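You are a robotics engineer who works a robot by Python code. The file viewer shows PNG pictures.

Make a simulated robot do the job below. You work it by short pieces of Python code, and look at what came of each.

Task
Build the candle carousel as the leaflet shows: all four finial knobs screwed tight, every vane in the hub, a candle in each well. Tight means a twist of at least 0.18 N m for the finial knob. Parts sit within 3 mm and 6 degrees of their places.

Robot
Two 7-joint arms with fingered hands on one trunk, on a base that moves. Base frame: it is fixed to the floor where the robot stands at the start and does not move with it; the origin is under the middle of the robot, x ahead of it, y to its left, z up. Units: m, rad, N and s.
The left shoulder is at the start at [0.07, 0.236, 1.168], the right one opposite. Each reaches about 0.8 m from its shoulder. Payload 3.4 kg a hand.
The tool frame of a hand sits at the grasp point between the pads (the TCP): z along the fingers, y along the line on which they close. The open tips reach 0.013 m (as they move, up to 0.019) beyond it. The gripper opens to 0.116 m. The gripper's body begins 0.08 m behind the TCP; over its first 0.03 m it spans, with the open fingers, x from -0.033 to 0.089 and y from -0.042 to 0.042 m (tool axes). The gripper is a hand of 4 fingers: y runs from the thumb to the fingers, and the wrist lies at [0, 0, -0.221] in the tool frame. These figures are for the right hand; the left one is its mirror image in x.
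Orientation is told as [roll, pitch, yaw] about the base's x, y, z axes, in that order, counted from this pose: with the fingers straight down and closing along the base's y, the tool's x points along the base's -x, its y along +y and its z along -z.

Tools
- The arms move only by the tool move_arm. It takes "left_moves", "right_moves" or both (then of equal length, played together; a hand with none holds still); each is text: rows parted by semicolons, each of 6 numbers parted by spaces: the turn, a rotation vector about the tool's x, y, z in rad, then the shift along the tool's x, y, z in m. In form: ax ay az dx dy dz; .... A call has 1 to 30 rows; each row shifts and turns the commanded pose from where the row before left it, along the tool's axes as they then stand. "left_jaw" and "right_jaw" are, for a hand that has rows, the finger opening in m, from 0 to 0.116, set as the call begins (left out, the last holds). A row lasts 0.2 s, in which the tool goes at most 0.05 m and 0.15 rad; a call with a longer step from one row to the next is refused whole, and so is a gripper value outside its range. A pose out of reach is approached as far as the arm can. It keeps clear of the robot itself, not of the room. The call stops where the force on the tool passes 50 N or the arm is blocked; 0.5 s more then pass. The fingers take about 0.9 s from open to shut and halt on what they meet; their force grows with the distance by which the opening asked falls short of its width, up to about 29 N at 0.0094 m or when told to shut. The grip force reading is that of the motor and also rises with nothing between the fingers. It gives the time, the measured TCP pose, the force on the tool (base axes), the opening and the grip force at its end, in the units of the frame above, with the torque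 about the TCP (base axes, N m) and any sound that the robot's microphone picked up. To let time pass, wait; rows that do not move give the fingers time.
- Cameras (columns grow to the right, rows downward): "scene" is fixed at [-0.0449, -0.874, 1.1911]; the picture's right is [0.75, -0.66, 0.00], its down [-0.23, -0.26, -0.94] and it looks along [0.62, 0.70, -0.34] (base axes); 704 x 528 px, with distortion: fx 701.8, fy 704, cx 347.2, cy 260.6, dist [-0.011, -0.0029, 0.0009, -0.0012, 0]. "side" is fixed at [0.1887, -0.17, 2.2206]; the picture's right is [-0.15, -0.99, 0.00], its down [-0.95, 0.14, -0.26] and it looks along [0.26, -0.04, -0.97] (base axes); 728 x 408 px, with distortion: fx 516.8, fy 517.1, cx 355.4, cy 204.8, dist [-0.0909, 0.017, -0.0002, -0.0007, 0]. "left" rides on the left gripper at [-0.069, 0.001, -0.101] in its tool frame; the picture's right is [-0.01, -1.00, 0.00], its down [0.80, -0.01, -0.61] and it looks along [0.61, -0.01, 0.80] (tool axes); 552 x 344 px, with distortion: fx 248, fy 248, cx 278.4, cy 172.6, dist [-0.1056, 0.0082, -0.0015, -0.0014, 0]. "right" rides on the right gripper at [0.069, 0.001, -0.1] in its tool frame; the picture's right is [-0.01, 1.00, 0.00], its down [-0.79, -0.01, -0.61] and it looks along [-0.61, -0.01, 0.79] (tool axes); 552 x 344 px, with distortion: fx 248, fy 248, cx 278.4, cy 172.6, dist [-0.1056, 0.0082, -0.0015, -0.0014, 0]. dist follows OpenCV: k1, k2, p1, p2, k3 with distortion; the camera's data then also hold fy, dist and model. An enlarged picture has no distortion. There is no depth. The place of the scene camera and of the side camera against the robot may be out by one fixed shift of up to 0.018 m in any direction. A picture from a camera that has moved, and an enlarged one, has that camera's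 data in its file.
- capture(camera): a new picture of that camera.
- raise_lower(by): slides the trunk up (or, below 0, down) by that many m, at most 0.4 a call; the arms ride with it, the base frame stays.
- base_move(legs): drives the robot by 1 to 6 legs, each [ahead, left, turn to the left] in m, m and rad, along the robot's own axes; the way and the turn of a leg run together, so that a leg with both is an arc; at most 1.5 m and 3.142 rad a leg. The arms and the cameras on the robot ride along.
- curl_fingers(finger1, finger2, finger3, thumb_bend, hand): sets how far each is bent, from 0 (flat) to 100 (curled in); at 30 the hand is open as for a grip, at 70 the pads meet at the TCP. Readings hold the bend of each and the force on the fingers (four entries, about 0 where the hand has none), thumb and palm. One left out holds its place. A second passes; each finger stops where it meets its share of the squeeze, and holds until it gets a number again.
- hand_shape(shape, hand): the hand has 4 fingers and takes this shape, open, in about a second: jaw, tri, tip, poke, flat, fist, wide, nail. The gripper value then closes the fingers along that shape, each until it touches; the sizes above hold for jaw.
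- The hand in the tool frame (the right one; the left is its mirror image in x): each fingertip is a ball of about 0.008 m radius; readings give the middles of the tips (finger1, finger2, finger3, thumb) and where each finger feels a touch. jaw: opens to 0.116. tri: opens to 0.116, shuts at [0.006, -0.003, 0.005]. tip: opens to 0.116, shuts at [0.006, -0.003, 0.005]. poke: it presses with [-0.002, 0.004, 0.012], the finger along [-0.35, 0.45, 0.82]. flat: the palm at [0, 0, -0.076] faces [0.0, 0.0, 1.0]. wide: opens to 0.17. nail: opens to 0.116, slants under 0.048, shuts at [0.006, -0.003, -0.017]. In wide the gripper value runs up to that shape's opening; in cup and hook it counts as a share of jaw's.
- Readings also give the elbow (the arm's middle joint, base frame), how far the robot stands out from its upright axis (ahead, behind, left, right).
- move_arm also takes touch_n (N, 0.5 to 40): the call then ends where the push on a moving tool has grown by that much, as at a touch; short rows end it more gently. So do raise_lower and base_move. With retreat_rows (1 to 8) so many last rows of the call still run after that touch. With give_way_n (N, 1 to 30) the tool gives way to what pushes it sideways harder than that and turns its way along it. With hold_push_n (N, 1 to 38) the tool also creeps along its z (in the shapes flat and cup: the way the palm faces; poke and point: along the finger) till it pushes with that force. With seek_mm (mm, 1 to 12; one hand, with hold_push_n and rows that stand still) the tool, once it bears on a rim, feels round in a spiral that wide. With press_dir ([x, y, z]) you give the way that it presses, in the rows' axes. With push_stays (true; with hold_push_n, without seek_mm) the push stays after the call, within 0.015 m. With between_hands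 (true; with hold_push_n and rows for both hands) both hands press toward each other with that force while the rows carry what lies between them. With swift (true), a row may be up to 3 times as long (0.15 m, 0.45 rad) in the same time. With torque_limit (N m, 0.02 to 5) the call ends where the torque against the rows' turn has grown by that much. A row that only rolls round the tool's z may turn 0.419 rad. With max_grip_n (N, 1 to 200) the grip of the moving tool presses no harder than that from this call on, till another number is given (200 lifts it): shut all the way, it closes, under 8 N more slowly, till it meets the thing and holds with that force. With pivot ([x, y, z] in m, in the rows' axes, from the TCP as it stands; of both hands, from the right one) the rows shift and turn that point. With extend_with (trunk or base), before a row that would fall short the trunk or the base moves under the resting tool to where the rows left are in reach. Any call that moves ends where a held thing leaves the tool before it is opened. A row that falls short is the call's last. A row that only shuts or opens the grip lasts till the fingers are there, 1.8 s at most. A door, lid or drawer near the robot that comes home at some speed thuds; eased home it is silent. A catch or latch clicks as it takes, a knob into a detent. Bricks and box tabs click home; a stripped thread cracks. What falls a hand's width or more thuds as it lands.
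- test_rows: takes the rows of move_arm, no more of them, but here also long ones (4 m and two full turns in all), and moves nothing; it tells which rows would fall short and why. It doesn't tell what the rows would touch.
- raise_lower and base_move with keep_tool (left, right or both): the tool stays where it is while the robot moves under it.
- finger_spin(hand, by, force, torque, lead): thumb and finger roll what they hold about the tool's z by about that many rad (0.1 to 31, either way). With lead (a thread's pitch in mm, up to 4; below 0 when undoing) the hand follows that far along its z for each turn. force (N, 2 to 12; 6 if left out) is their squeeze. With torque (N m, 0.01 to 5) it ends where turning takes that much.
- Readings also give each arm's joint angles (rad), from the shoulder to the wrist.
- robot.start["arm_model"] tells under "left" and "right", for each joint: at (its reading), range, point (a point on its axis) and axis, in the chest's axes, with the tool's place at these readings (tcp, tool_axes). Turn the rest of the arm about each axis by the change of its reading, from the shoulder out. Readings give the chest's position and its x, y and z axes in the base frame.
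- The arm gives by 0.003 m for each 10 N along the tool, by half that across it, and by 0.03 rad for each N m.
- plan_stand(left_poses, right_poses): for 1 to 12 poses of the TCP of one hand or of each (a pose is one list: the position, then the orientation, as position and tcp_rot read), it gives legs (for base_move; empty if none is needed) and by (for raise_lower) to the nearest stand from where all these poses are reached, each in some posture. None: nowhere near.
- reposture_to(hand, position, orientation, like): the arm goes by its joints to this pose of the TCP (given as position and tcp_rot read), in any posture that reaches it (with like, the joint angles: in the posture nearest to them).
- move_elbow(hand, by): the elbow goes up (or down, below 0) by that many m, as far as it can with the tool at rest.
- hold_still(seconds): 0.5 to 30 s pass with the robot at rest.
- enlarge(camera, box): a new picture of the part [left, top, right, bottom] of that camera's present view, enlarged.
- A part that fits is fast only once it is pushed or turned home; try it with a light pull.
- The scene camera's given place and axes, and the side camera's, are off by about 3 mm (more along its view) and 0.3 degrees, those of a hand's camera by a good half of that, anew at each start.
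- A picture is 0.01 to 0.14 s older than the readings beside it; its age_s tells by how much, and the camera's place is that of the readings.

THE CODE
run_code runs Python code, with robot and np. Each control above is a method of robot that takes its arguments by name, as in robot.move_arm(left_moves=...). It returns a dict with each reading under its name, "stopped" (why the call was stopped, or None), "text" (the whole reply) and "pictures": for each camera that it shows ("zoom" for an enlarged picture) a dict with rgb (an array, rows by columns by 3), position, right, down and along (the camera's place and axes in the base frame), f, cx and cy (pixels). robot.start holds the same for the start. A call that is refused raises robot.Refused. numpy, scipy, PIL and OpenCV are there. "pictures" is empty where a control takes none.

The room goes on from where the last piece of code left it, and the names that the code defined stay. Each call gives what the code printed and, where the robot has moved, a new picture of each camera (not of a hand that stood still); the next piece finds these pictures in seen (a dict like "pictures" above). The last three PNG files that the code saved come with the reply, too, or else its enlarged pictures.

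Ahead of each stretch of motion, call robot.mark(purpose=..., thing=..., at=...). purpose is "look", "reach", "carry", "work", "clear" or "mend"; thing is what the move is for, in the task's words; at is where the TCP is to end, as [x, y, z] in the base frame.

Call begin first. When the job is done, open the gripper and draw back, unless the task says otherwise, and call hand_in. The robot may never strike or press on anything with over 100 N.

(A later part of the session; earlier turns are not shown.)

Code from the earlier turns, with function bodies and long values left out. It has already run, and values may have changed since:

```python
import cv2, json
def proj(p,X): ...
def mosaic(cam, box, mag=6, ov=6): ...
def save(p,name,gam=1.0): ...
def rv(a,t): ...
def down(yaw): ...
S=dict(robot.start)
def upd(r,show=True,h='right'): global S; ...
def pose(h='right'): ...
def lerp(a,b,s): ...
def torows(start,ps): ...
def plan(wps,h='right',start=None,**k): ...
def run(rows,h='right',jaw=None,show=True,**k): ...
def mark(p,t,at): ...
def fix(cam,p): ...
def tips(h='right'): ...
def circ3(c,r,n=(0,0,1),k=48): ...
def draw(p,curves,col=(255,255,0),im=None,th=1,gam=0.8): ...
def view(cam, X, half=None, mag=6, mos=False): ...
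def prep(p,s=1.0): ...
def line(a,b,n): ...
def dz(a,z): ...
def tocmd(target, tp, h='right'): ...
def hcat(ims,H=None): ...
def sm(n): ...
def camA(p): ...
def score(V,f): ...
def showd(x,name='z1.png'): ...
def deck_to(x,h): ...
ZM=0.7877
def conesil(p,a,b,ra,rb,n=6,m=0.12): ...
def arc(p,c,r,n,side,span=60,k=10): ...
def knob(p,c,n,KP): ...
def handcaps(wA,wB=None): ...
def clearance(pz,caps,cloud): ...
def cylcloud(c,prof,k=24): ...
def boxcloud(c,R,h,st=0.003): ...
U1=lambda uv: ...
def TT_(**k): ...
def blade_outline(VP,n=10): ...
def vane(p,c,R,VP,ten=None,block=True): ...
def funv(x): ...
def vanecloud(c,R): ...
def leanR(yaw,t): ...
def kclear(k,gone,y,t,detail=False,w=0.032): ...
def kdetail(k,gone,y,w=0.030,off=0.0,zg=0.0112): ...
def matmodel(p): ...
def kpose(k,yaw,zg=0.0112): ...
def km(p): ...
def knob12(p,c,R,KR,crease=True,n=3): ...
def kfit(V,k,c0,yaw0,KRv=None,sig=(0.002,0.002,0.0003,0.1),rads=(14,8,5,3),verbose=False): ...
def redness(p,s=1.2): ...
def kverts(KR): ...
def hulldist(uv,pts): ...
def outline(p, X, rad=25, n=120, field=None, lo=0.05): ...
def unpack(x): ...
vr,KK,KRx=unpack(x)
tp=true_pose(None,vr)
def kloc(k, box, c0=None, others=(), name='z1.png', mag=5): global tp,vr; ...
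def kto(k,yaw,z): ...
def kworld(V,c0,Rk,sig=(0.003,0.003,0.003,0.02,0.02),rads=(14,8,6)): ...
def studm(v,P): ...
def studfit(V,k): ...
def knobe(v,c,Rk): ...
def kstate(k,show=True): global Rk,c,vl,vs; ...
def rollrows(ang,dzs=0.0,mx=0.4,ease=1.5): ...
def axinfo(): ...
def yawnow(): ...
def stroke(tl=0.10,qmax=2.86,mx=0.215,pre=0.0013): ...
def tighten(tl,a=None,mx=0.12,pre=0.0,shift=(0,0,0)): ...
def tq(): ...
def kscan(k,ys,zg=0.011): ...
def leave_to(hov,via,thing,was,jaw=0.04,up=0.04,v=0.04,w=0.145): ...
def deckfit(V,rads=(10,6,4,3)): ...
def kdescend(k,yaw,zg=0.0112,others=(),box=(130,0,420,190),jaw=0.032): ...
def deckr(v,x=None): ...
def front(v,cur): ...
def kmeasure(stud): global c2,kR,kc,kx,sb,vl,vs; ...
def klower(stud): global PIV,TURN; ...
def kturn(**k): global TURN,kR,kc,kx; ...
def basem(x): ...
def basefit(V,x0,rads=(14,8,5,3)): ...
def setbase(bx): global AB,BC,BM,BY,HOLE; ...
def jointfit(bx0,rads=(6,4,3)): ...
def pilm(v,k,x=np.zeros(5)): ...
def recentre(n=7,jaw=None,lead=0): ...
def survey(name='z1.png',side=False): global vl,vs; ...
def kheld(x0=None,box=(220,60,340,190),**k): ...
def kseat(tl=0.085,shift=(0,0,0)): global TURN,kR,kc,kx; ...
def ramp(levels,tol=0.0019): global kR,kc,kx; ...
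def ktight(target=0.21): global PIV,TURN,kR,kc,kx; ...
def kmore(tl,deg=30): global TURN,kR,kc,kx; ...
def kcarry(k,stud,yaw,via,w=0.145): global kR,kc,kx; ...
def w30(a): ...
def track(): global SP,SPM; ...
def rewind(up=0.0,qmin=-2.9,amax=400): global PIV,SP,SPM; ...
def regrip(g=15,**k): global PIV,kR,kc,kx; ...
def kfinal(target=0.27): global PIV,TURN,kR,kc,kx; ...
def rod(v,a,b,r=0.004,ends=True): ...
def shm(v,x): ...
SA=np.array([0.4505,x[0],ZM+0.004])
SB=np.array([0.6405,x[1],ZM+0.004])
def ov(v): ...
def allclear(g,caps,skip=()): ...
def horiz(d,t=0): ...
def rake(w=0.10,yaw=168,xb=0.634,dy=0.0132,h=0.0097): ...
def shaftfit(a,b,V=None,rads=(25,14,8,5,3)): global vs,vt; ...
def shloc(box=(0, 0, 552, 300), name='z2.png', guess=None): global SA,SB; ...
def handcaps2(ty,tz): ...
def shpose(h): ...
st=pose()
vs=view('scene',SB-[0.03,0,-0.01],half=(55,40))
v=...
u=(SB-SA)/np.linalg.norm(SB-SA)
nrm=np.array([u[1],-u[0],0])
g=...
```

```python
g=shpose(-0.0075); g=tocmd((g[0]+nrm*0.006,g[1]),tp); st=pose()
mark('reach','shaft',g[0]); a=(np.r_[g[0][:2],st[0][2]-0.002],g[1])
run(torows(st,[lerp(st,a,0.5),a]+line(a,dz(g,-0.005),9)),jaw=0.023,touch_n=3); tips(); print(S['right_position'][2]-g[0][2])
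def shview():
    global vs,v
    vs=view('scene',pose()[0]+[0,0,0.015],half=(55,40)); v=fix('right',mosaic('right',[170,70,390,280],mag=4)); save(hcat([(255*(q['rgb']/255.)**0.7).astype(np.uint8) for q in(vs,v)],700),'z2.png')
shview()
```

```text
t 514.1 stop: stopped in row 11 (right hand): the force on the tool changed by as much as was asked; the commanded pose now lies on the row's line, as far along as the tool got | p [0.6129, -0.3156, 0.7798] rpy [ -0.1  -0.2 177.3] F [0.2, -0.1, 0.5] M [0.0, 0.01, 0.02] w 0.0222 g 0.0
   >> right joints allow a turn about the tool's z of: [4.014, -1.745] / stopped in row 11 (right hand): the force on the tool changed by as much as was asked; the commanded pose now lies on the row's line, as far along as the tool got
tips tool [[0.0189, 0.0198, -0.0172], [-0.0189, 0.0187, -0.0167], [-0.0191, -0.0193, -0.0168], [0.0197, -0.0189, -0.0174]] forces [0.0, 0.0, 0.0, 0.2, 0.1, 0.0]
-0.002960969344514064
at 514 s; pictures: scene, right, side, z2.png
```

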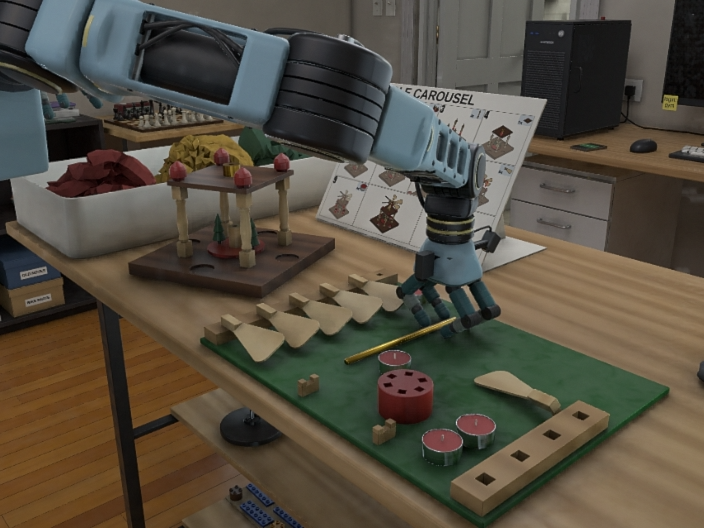

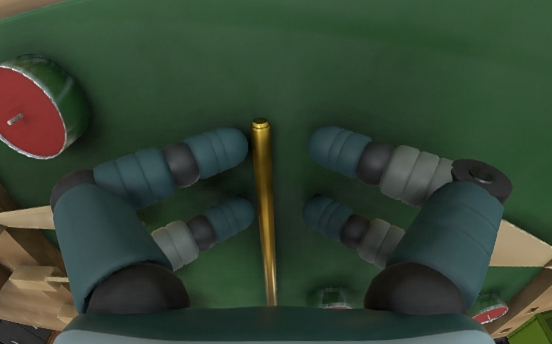

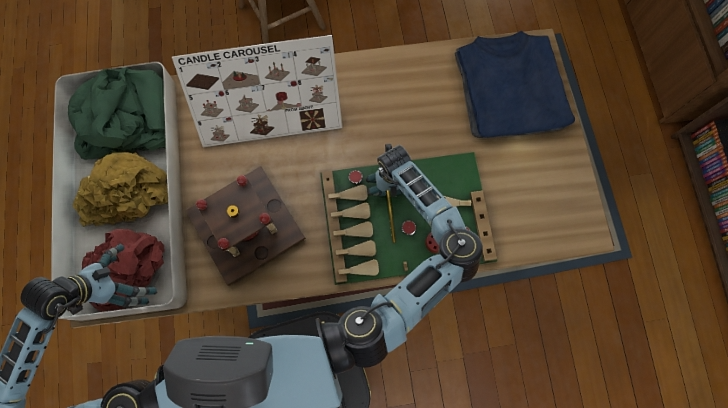

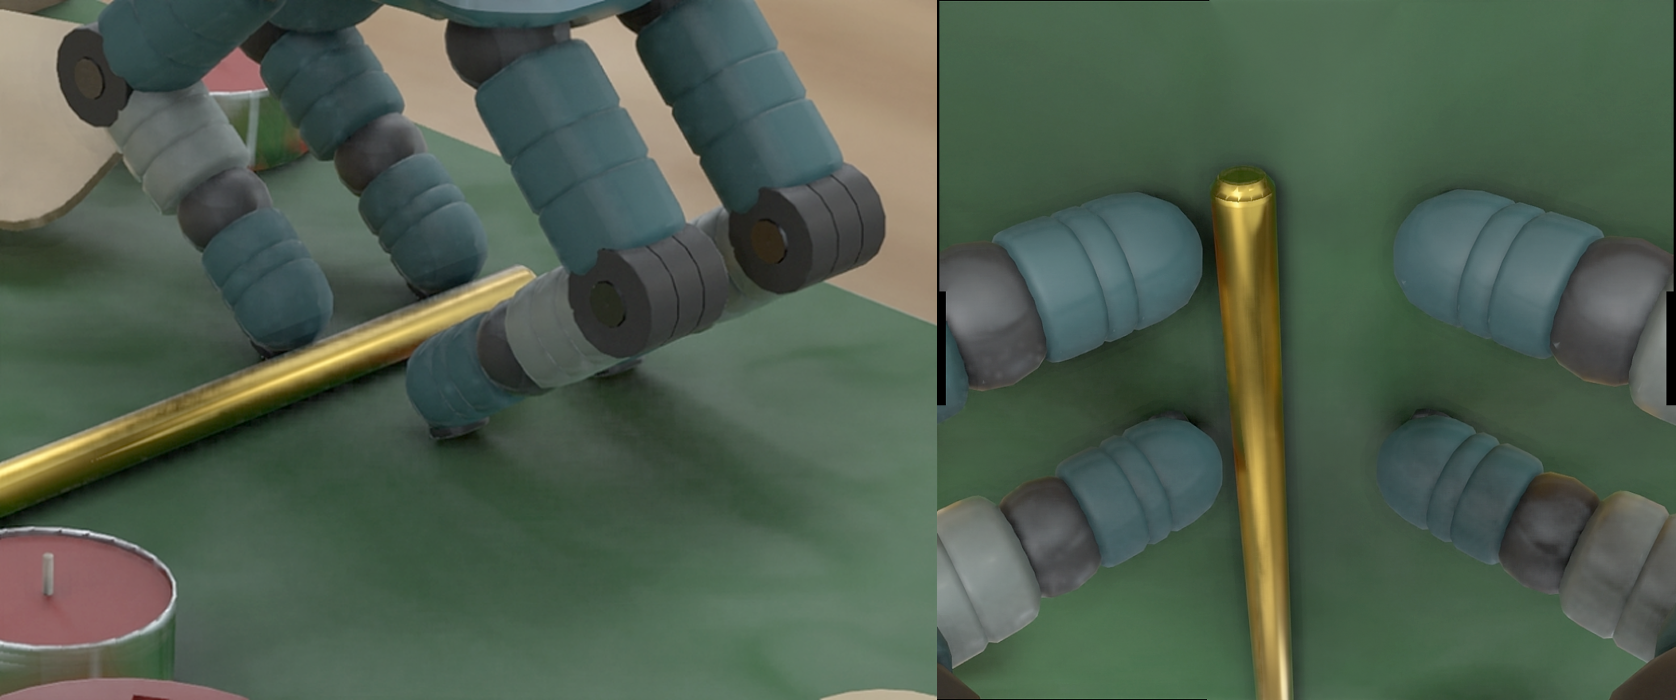

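```python
mark('reach','shaft',pose()[0]); run([np.zeros(6)]*8,jaw=0.0,max_grip_n=5,hold_push_n=3); tips(); print(S.get('right_touch'),S['right_bend']); shview()
```

```text
t 516.5 stop: None | p [0.6128, -0.3151, 0.7801] rpy [ -0.1  -0.2 177.3] F [0.2, 0.3, 4.2] M [0.01, -0.01, 0.02] w 0.0022 g 4.9
   >> right joints allow a turn about the tool's z of: [4.014, -1.745]
tips tool [[0.0192, 0.0072, -0.0188], [-0.0189, 0.0081, -0.0189], [-0.0188, -0.008, -0.019], [0.0195, -0.0077, -0.0193]] forces [2.2, 2.3, 1.7, 0.0, 2.6, 0.0]
[[0.0191, 0.0029, -0.0138], [-0.0194, 0.0029, -0.0146], [-0.0196, -0.0017, -0.015], [0.0192, -0.0027, -0.0155]] [76.0, 76.0, 76.0, 52.0]
at 517 s; pictures: scene, right, side, z2.png
```

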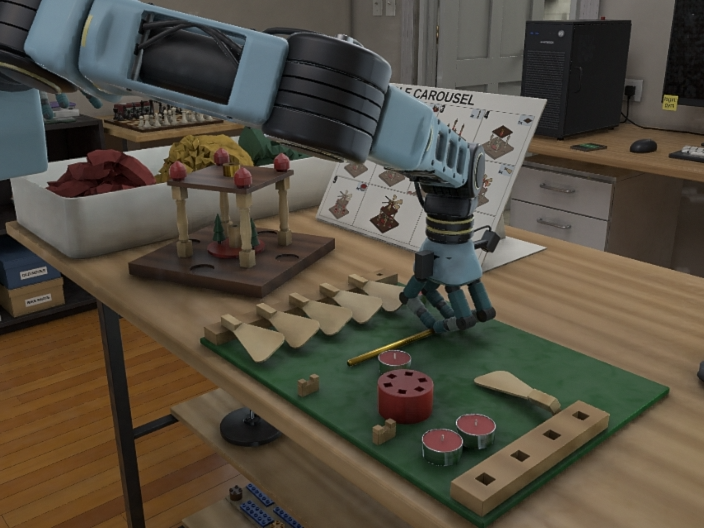

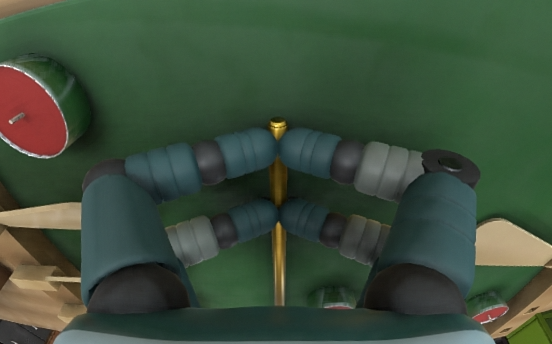

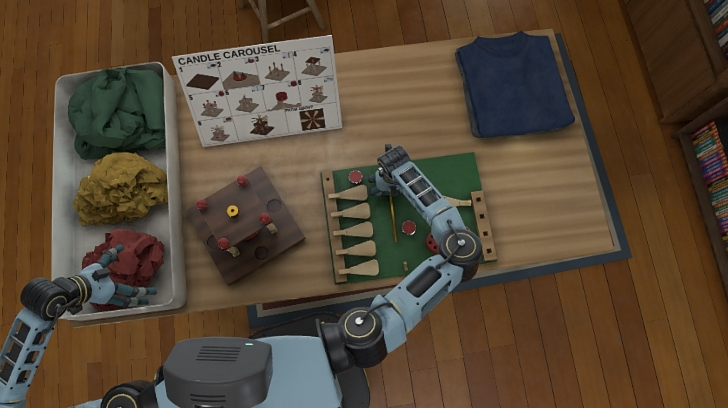

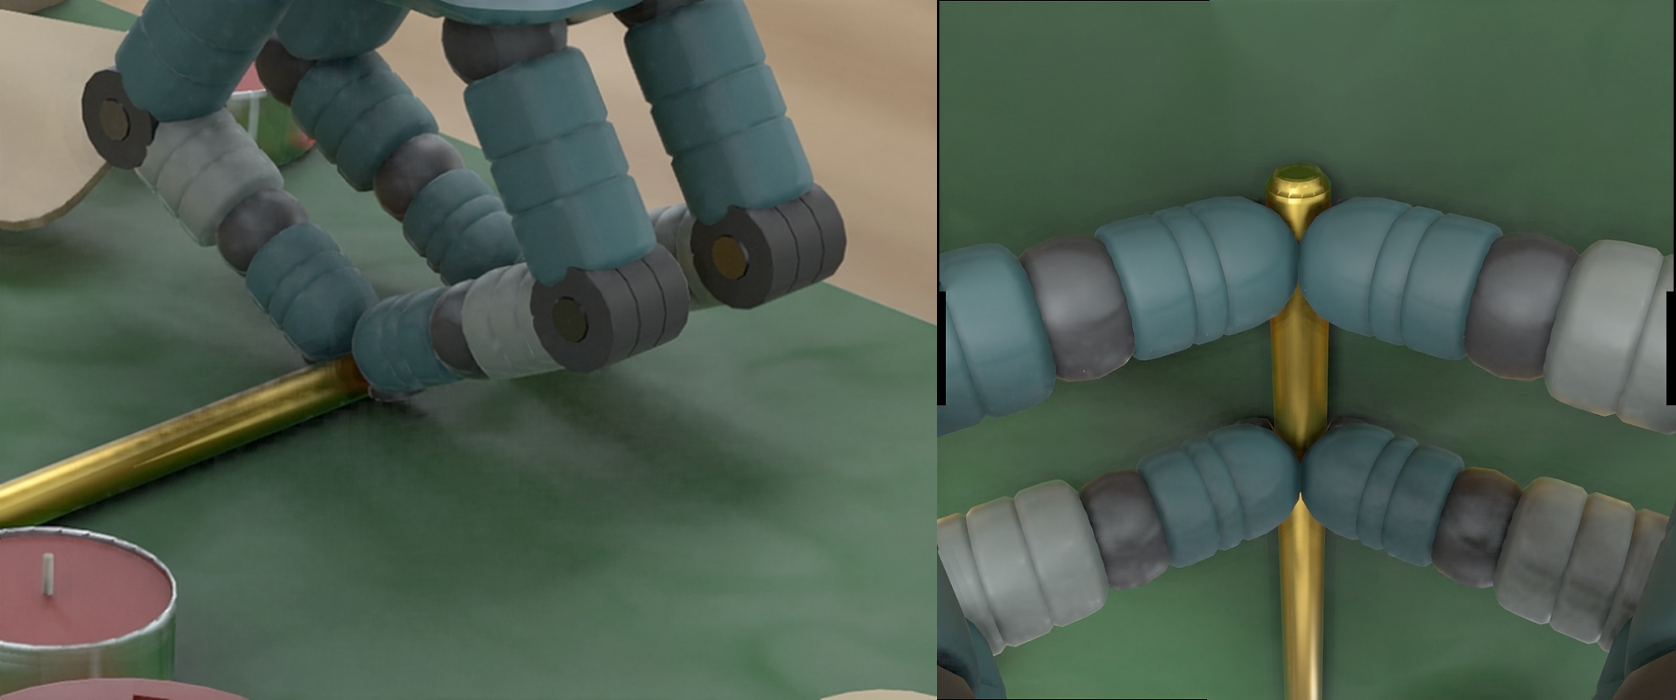

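```python
run([np.zeros(6)]*3,jaw=0.0,max_grip_n=14,hold_push_n=3); tips(); print(S.get('right_touch'))
st=pose(); mark('carry','shaft',st[0]+[0,0,0.02])
run(torows(st,[dz(st,z) for z in (0.003,0.008,0.014,0.02)])+[np.zeros(6)]*2); tips(); print(S.get('right_touch'),S.get('right_mean force')); shview()
vs=view('scene',np.array([0.55,-0.315,0.81]),half=(90,50)); save(vs,'z1.png',0.7)
```

```text
t 517.5 stop: None | p [0.6127, -0.3147, 0.7799] rpy [ -0.1  -0.2 177.3] F [1.2, 0.8, 3.6] M [-0.04, -0.01, -0.03] w 0.0022 g 5.1
   >> right joints allow a turn about the tool's z of: [4.014, -1.745]
tips tool [[0.0192, 0.0072, -0.0188], [-0.0189, 0.0081, -0.0189], [-0.0183, -0.0073, -0.0187], [0.0198, -0.0071, -0.0186]] forces [2.1, 2.4, 1.4, 0.0, 1.9, 0.0]
[[0.0189, 0.0029, -0.014], [-0.0189, 0.0026, -0.0134], [-0.0182, -0.0017, -0.0134], [0.0191, -0.0017, -0.0131]]
t 518.7 stop: stopped in row 4 (right hand): the held thing left the tool; the commanded pose is now the measured one | p [0.6126, -0.3153, 0.7888] rpy [ -0.2  -0.2 177.3] F [-0.4, -0.5, -0.2] M [0.03, 0.0, -0.01] w 0.0 g 10.9
   >> right joints allow a turn about the tool's z of: [4.014, -1.745] / stopped in row 4 (right hand): the held thing left the tool; the commanded pose is now the measured one
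tips tool [[0.0194, 0.0055, -0.0177], [-0.0194, 0.0063, -0.0194], [-0.0181, -0.0051, -0.0187], [0.0181, -0.0055, -0.0189]] forces [0.0, 0.1, 0.1, 0.0, 0.0, 0.0]
None None
at 519 s; pictures: scene, right, side, z2.png, z1.png
```

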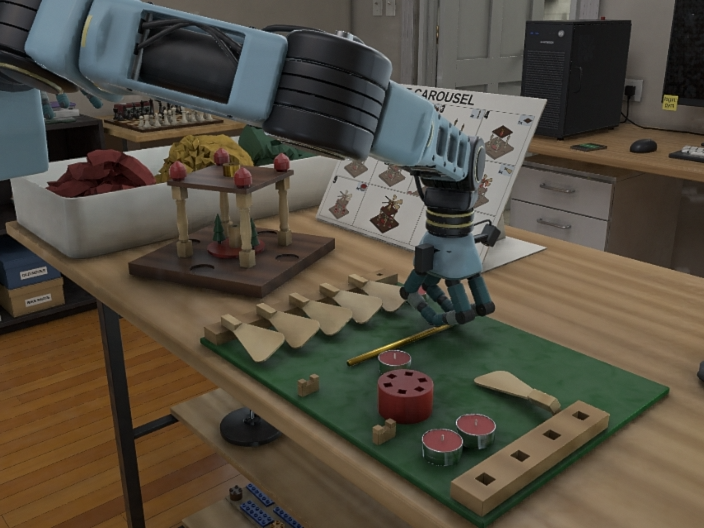

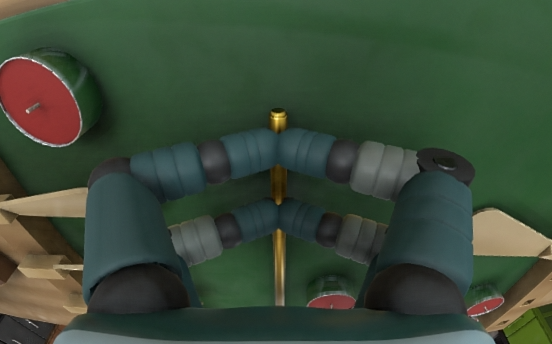

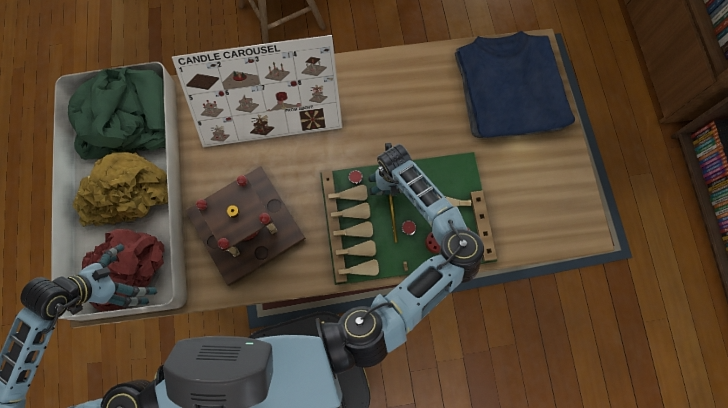

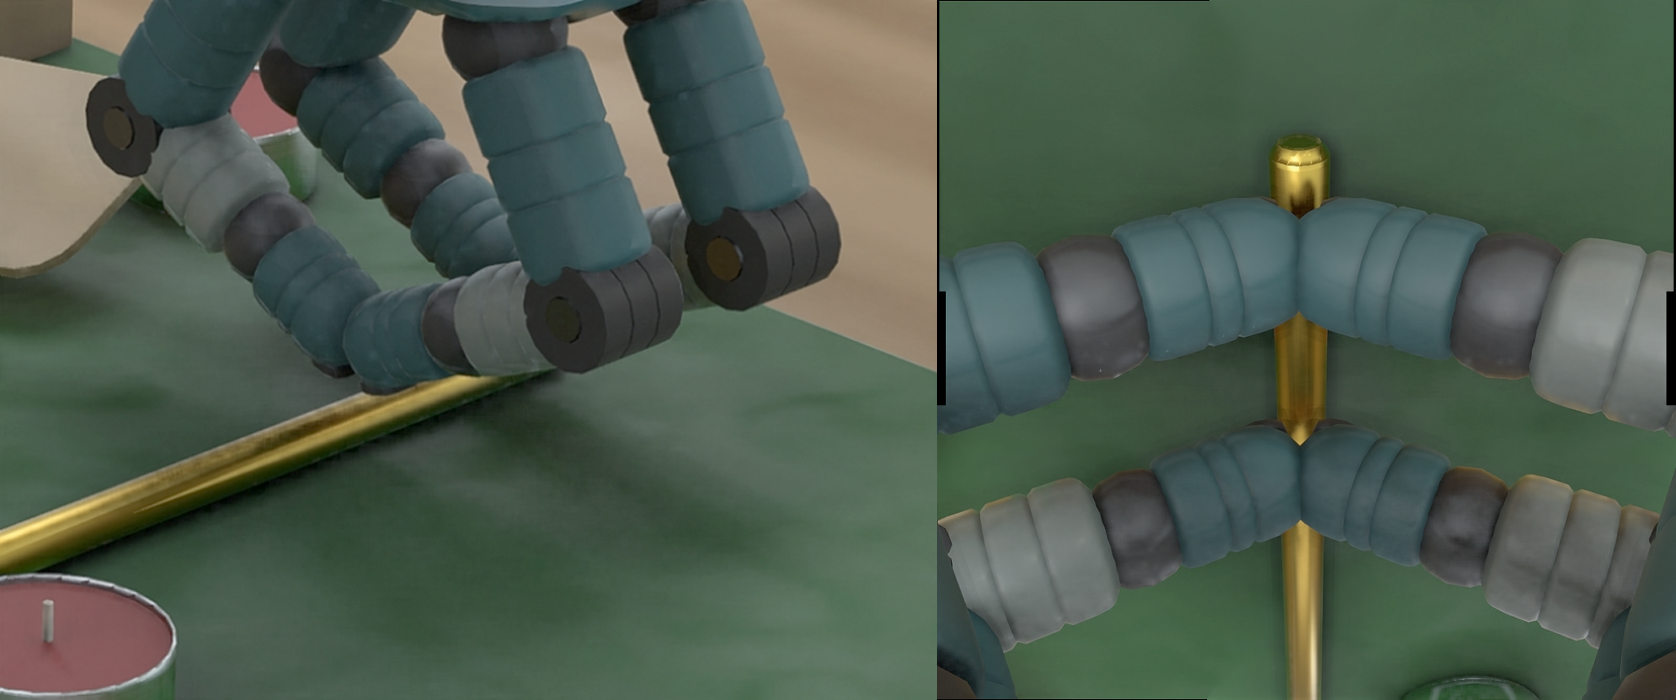

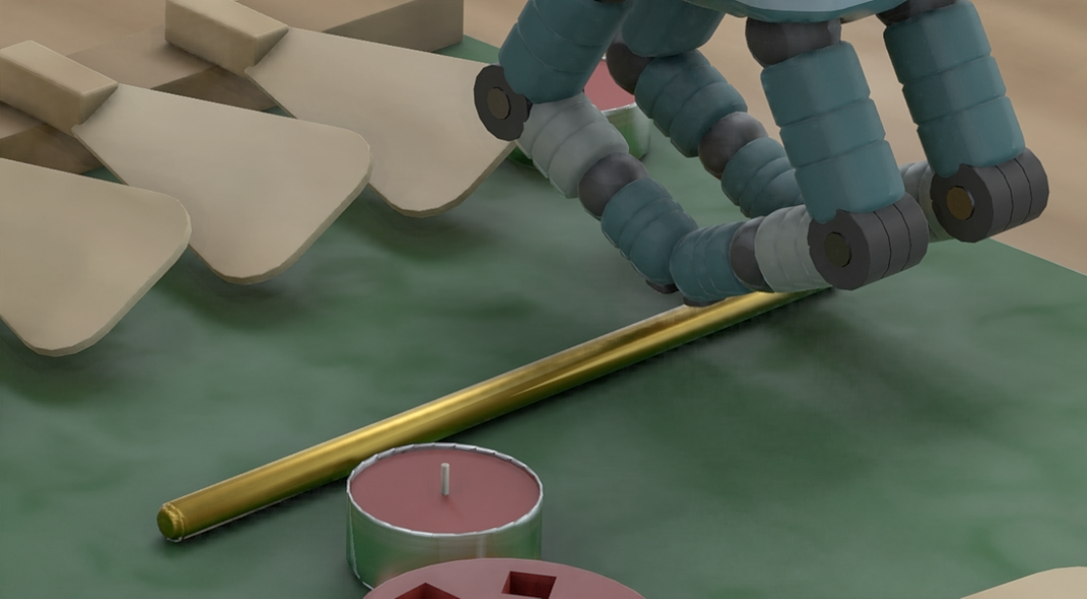

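```python
st=pose(); mark('mend','shaft',st[0]-[0,0,0.009])
run([np.zeros(6)]+torows(st,line(st,dz(st,-0.0125),7)),jaw=0.016,touch_n=3)
run([np.zeros(6)]*7,jaw=0.0,max_grip_n=7,hold_push_n=3); tips(); print(S.get('right_touch'))
PV=[-0.161,0,-0.012]
def raise_end(mm,n): return run([np.array([0,mm/161./n,0,0,0,0])]*n+[np.zeros(6)]*2,pivot=PV)
R_=pose()[1]; print('check lift direction',R_@(rv([0,1,0],0.03)@(-np.array(PV))+np.array(PV)))
```

```text
t 521.5 stop: stopped in row 8 (right hand): the force on the tool changed by as much as was asked; the commanded pose now lies on the row's line, as far along as the tool got | p [0.6124, -0.3151, 0.7795] rpy [ -0.1  -0.2 177.3] F [-0.3, -0.7, 0.0] M [-0.03, 0.01, 0.05] w 0.0162 g 0.0
   >> right joints allow a turn about the tool's z of: [4.014, -1.745] / stopped in row 8 (right hand): the force on the tool changed by as much as was asked; the commanded pose now lies on the row's line, as far along as the tool got
t 524.1 stop: None | p [0.6118, -0.3151, 0.7807] rpy [ -0.1  -0.2 177.3] F [0.1, -0.1, 2.9] M [0.01, -0.01, 0.0] w 0.0015 g 5.1
   >> right joints allow a turn about the tool's z of: [4.014, -1.745]
tips tool [[0.019, 0.0093, -0.0189], [-0.0188, 0.0075, -0.0195], [-0.0198, -0.0066, -0.0192], [0.0185, -0.0083, -0.0179]] forces [2.7, 1.9, 2.3, 0.0, 2.5, 0.0]
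[[0.0192, 0.0028, -0.0142], [-0.0192, 0.0032, -0.0144], [-0.0194, -0.0013, -0.0143], [0.0197, -0.0019, -0.0142]]
check lift direction [ 0.0003 -0.      0.0048]
at 524 s; pictures: scene, right, side
```

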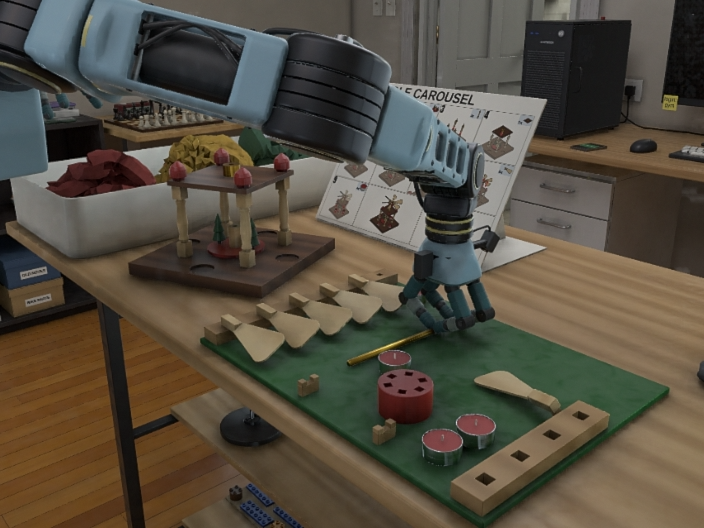

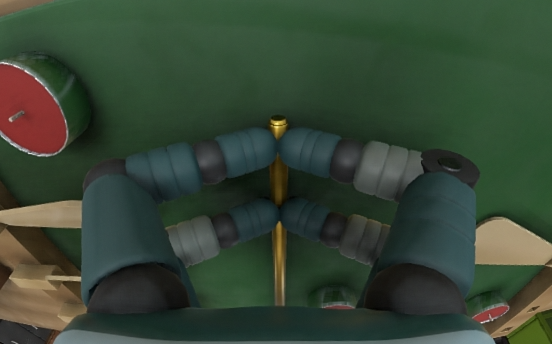

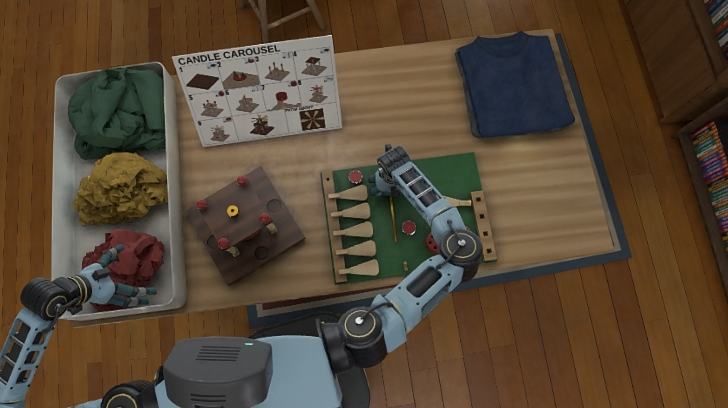

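```python
import inspect
mark('carry','shaft',pose()[0]+[0,0,0.008])
raise_end(8,10); tips(); print(S['right_touch'], S['right_mean force'])
shview()
```

```text
t 526.7 stop: None | p [0.6123, -0.3169, 0.787] rpy [ -0.2   2.5 177.3] F [0.6, -0.3, 0.0] M [-0.01, 0.04, 0.0] w 0.0011 g 7.2
   >> right joints allow a turn about the tool's z of: [4.014, -1.92]
tips tool [[0.0191, 0.008, -0.0174], [-0.0188, 0.0075, -0.0195], [-0.0189, -0.0072, -0.0174], [0.0193, -0.0064, -0.018]] forces [3.6, 3.2, 3.4, 0.0, 3.2, 0.0]
[[0.0181, 0.0037, -0.0111], [-0.019, 0.004, -0.0113], [-0.0171, -0.003, -0.0119], [0.0184, -0.0024, -0.0108]] [-0.09, 0.16, -0.48]
at 527 s; pictures: scene, right, side, z2.png
```

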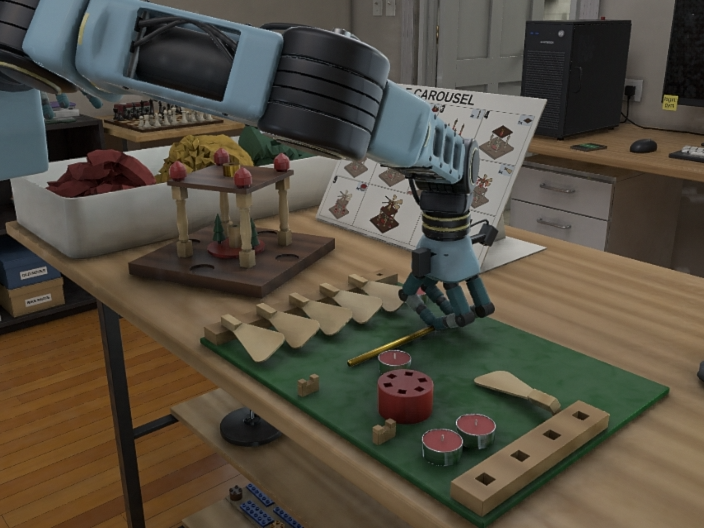

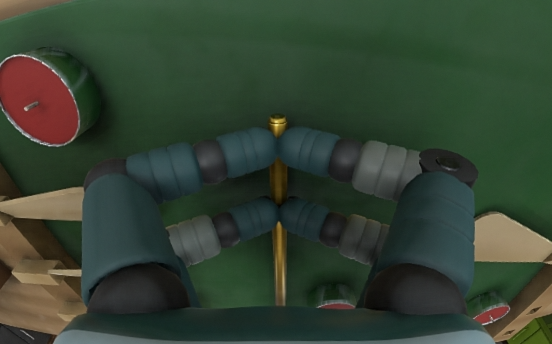

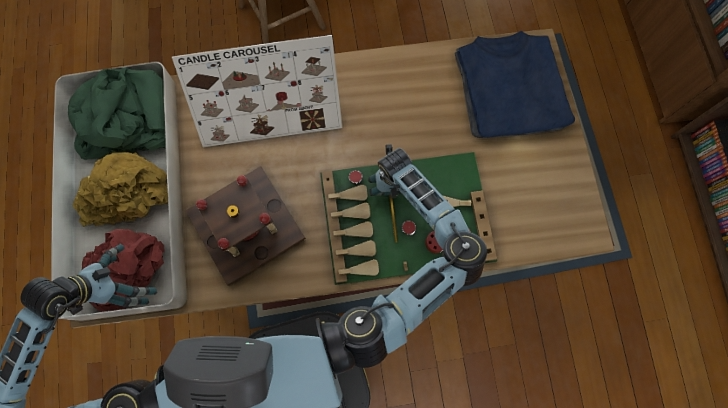

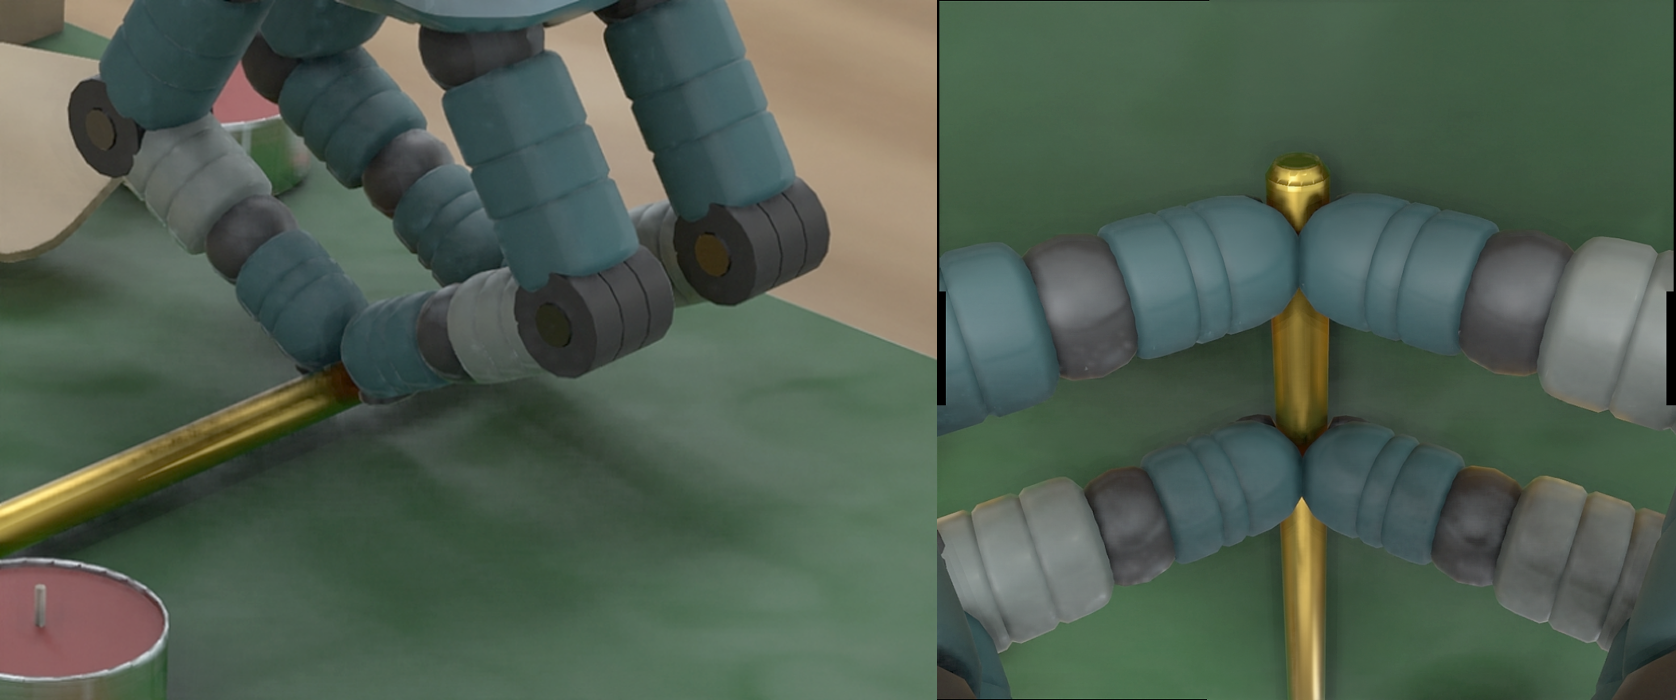

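```python
p,R=pose()
vs=view('scene',p+[-0.02,0,0.005],half=(45,28))
v=fix('right',mosaic('right',[230,95,330,255],mag=6))
cur=[]
for z in (-0.014,-0.009):
    a=p+R@np.array([-0.16,0,z]); b=p+R@np.array([0.029,0,z])
    cur.append(circ3(b,0.004,R[:,0],k=16))
im1=(255*(vs['rgb']/255.)**0.6).astype(np.uint8)
save(im1,'z1.png')
save(draw(v,cur),'z2.png')
```

```text
at 527 s; pictures: z1.png, z2.png
```

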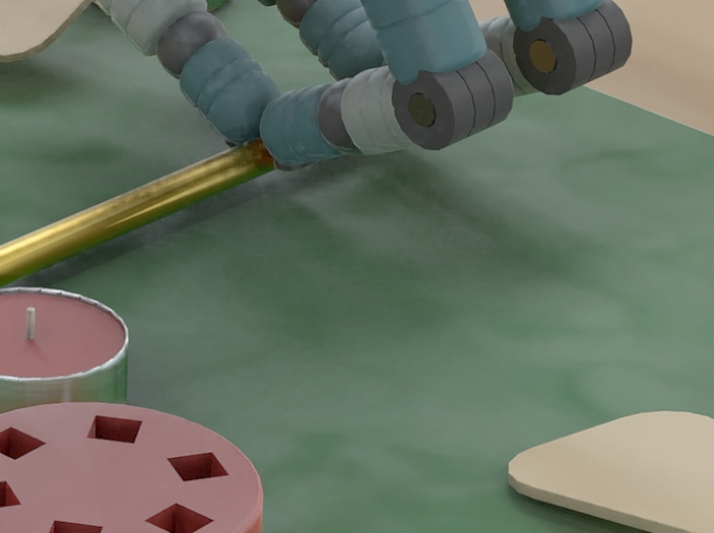

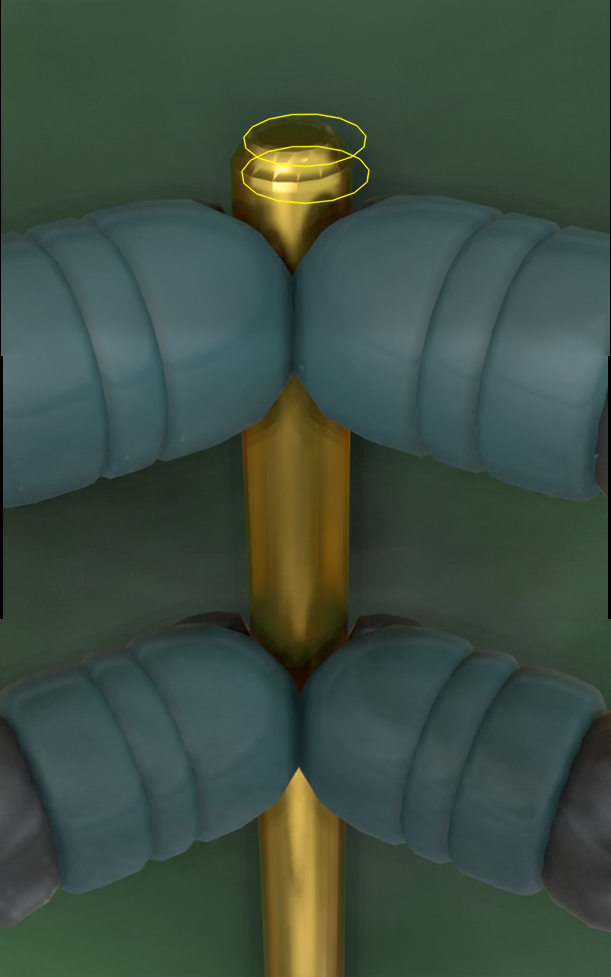

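```python
run([np.zeros(6)]*5,jaw=0.0,max_grip_n=14); tips(); print(S['right_touch'], S['right_mean force'])
upd(robot.hold_still(seconds=0.8)); tips(); print(S['right_touch'], S['right_mean force'])
shview()
```

```text
t 527.7 stop: None | p [0.6125, -0.3169, 0.7872] rpy [ -0.2   2.5 177.3] F [0.4, -0.4, 0.0] M [0.04, 0.02, 0.03] w 0.0005 g 13.9
   >> right joints allow a turn about the tool's z of: [4.014, -1.92]
tips tool [[0.0191, 0.008, -0.0174], [-0.0188, 0.0075, -0.0195], [-0.0189, -0.0072, -0.0174], [0.0188, -0.007, -0.0196]] forces [9.0, 8.9, 8.9, 0.0, 8.6, 0.1]
[[0.0182, 0.0041, -0.0104], [-0.0193, 0.0036, -0.0108], [-0.017, -0.0034, -0.0115], [0.018, -0.0047, -0.0109]] [0.25, -0.03, -0.33]
t 528.5 stop: None | p [0.6125, -0.3169, 0.7872] rpy [ -0.2   2.5 177.3] F [0.2, -0.1, -0.5] M [0.01, 0.06, 0.05] w 0.0005 g 14.4
tips tool [[0.0191, 0.008, -0.0174], [-0.0188, 0.0075, -0.0195], [-0.0189, -0.0072, -0.0174], [0.0188, -0.007, -0.0196]] forces [8.9, 8.8, 8.8, 0.0, 8.7, 0.0]
[[0.0177, 0.004, -0.0106], [-0.0199, 0.004, -0.0108], [-0.0172, -0.0023, -0.0109], [0.0181, -0.0035, -0.0112]] [0.08, -0.33, -0.03]
at 529 s; pictures: scene, side, z2.png
```

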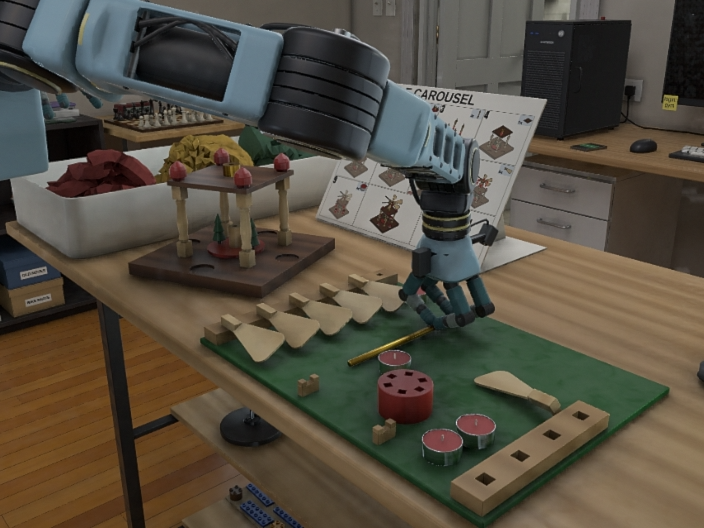

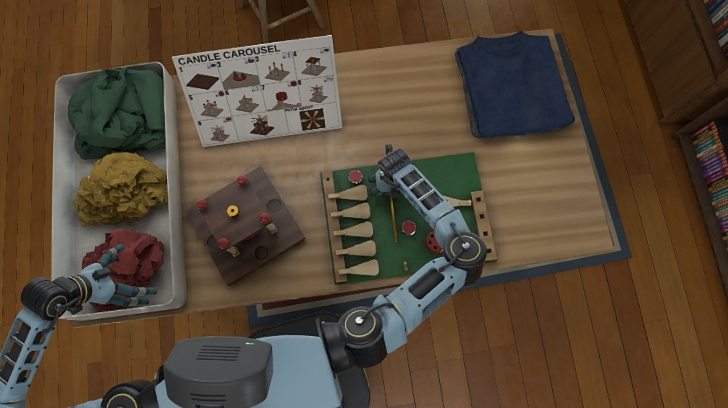

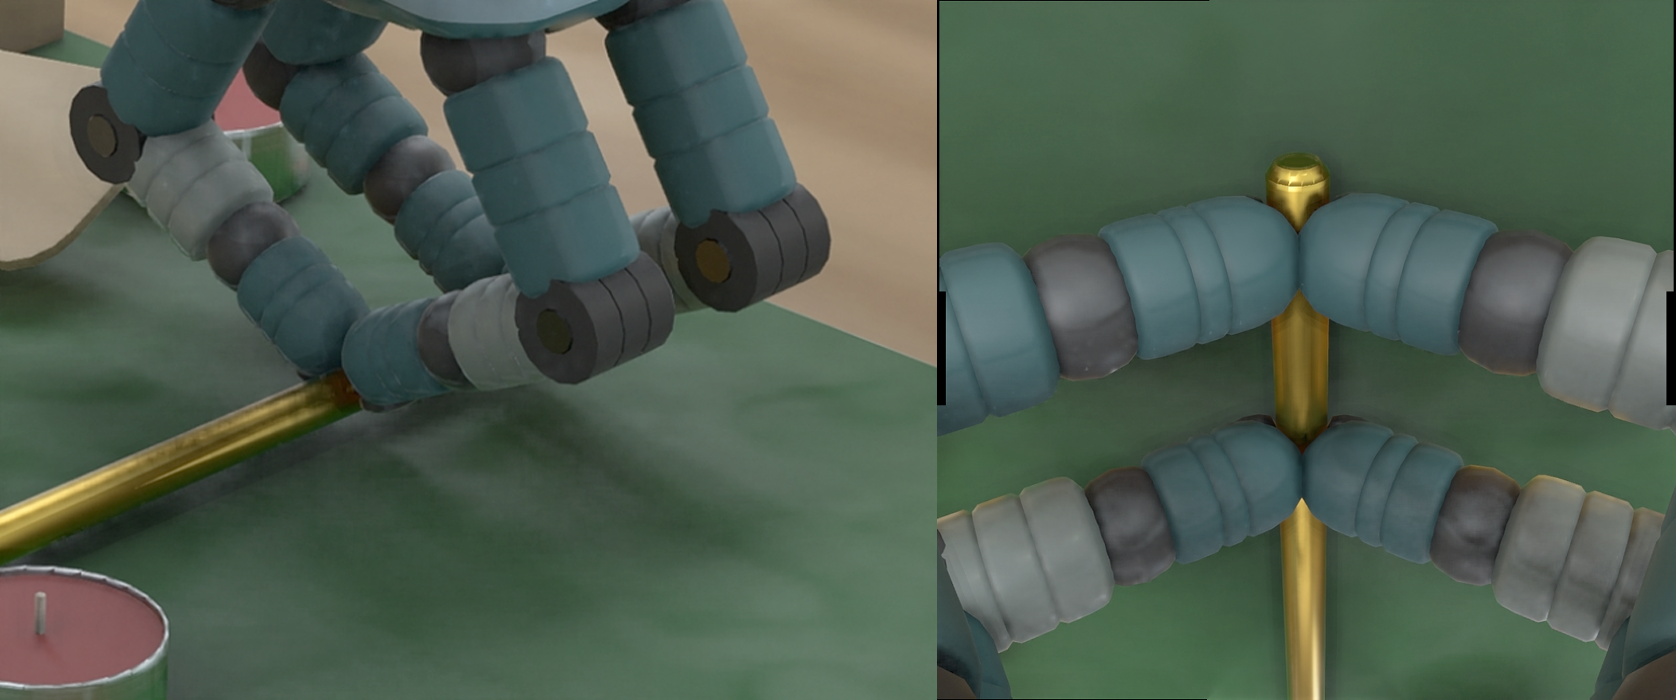

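```python
p,R=pose()
mark('carry','shaft',p+[0,0,0.05])
rows=torows((p,R),[(p+[0,0,0.012*s],R) for s in sm(5)])
print(np.round(rows,4))
run(rows+[np.zeros(6)]); tips(); print(S['right_touch'], S['right_mean force'])
shview()
vs=view('scene',np.array([0.53,-0.313,0.80]),half=(70,40)); save((255*(vs['rgb']/255.)**0.6).astype(np.uint8),'z1.png')
```

```text
[[ 0.      0.      0.      0.0001 -0.     -0.0011]
 [ 0.      0.      0.      0.0001 -0.     -0.003 ]
 [ 0.      0.      0.      0.0002 -0.     -0.0037]
 [ 0.      0.      0.      0.0001 -0.     -0.003 ]
 [ 0.      0.      0.      0.0001 -0.     -0.0011]]
t 529.9 stop: None | p [0.6123, -0.3165, 0.7992] rpy [ -0.1   2.7 177.3] F [-0.7, 0.4, -1.1] M [0.01, -0.09, -0.02] w 0.0005 g 14.3
   >> right joints allow a turn about the tool's z of: [4.014, -1.92]
tips tool [[0.0191, 0.008, -0.0174], [-0.0188, 0.0075, -0.0195], [-0.0189, -0.0072, -0.0174], [0.0188, -0.007, -0.0196]] forces [9.4, 7.9, 8.3, 0.1, 9.1, 0.1]
Traceback (most recent call last):
  File "code178", line 5, in <module>
    run(rows+[np.zeros(6)]); tips(); print(S['right_touch'], S['right_mean force'])
                                                             ~^^^^^^^^^^^^^^^^^^^^
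KeyError: 'right_mean force'
at 530 s; pictures: scene, right, side
```

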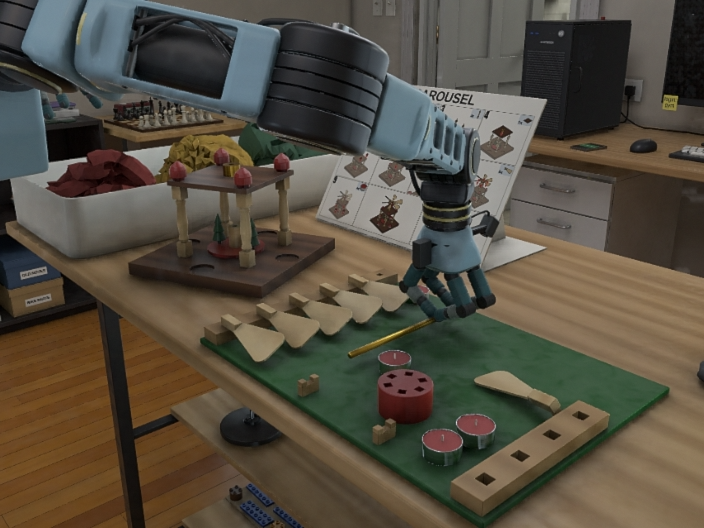

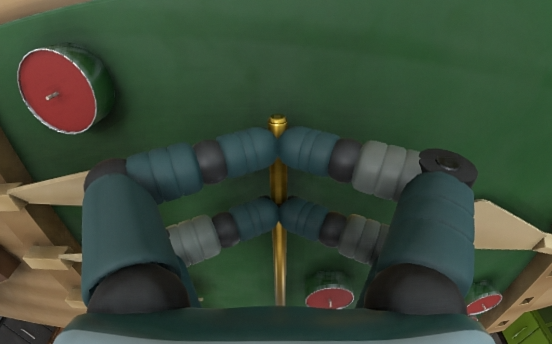

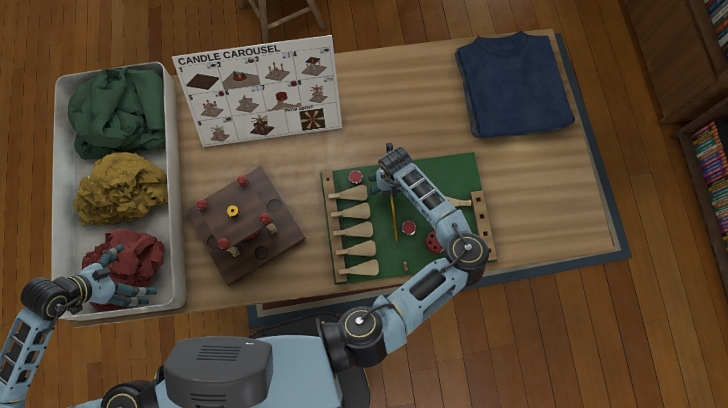

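```python
print(S['right_touch'])
p,R=pose()
vs=view('scene',np.array([0.53,-0.313,0.805]),half=(70,40)); prep(vs)
vt=view('side',np.array([0.53,-0.313,0.805]),half=(30,45)); prep(vt)
v=fix('right',mosaic('right',[230,95,330,320],mag=4)); prep(v)
SHa=np.array([-0.161,0,-0.011]); SHb=np.array([0.029,0,-0.011])
def shw(p,R,a=None,b=None): return p+R@(SHa if a is None else a), p+R@(SHb if b is None else b)
a,b=shw(p,R)
def shcur(v,a,b): 
    u=(b-a)/np.linalg.norm(b-a); return rod(v,a,b)+[circ3(a,0.004,u,k=16),circ3(b,0.004,u,k=16)]
save(hcat([draw(q,shcur(q,a,b),gam=0.7) for q in (vs,vt,v)],700),'z1.png')
```

```text
[[0.0176, 0.0042, -0.0098], [-0.0191, 0.0042, -0.0115], [-0.0165, -0.0026, -0.0108], [0.0178, -0.0038, -0.0112]]
at 530 s; pictures: none, as the robot has not moved
```

```python
save(hcat([draw(q,shcur(q,a,b),gam=0.7) for q in (vs,vt,v)],520),'z1.png')
from PIL import Image
print(Image.open('z1.png').size)
```

```text
(1870, 520)
at 530 s; pictures: z1.png
```

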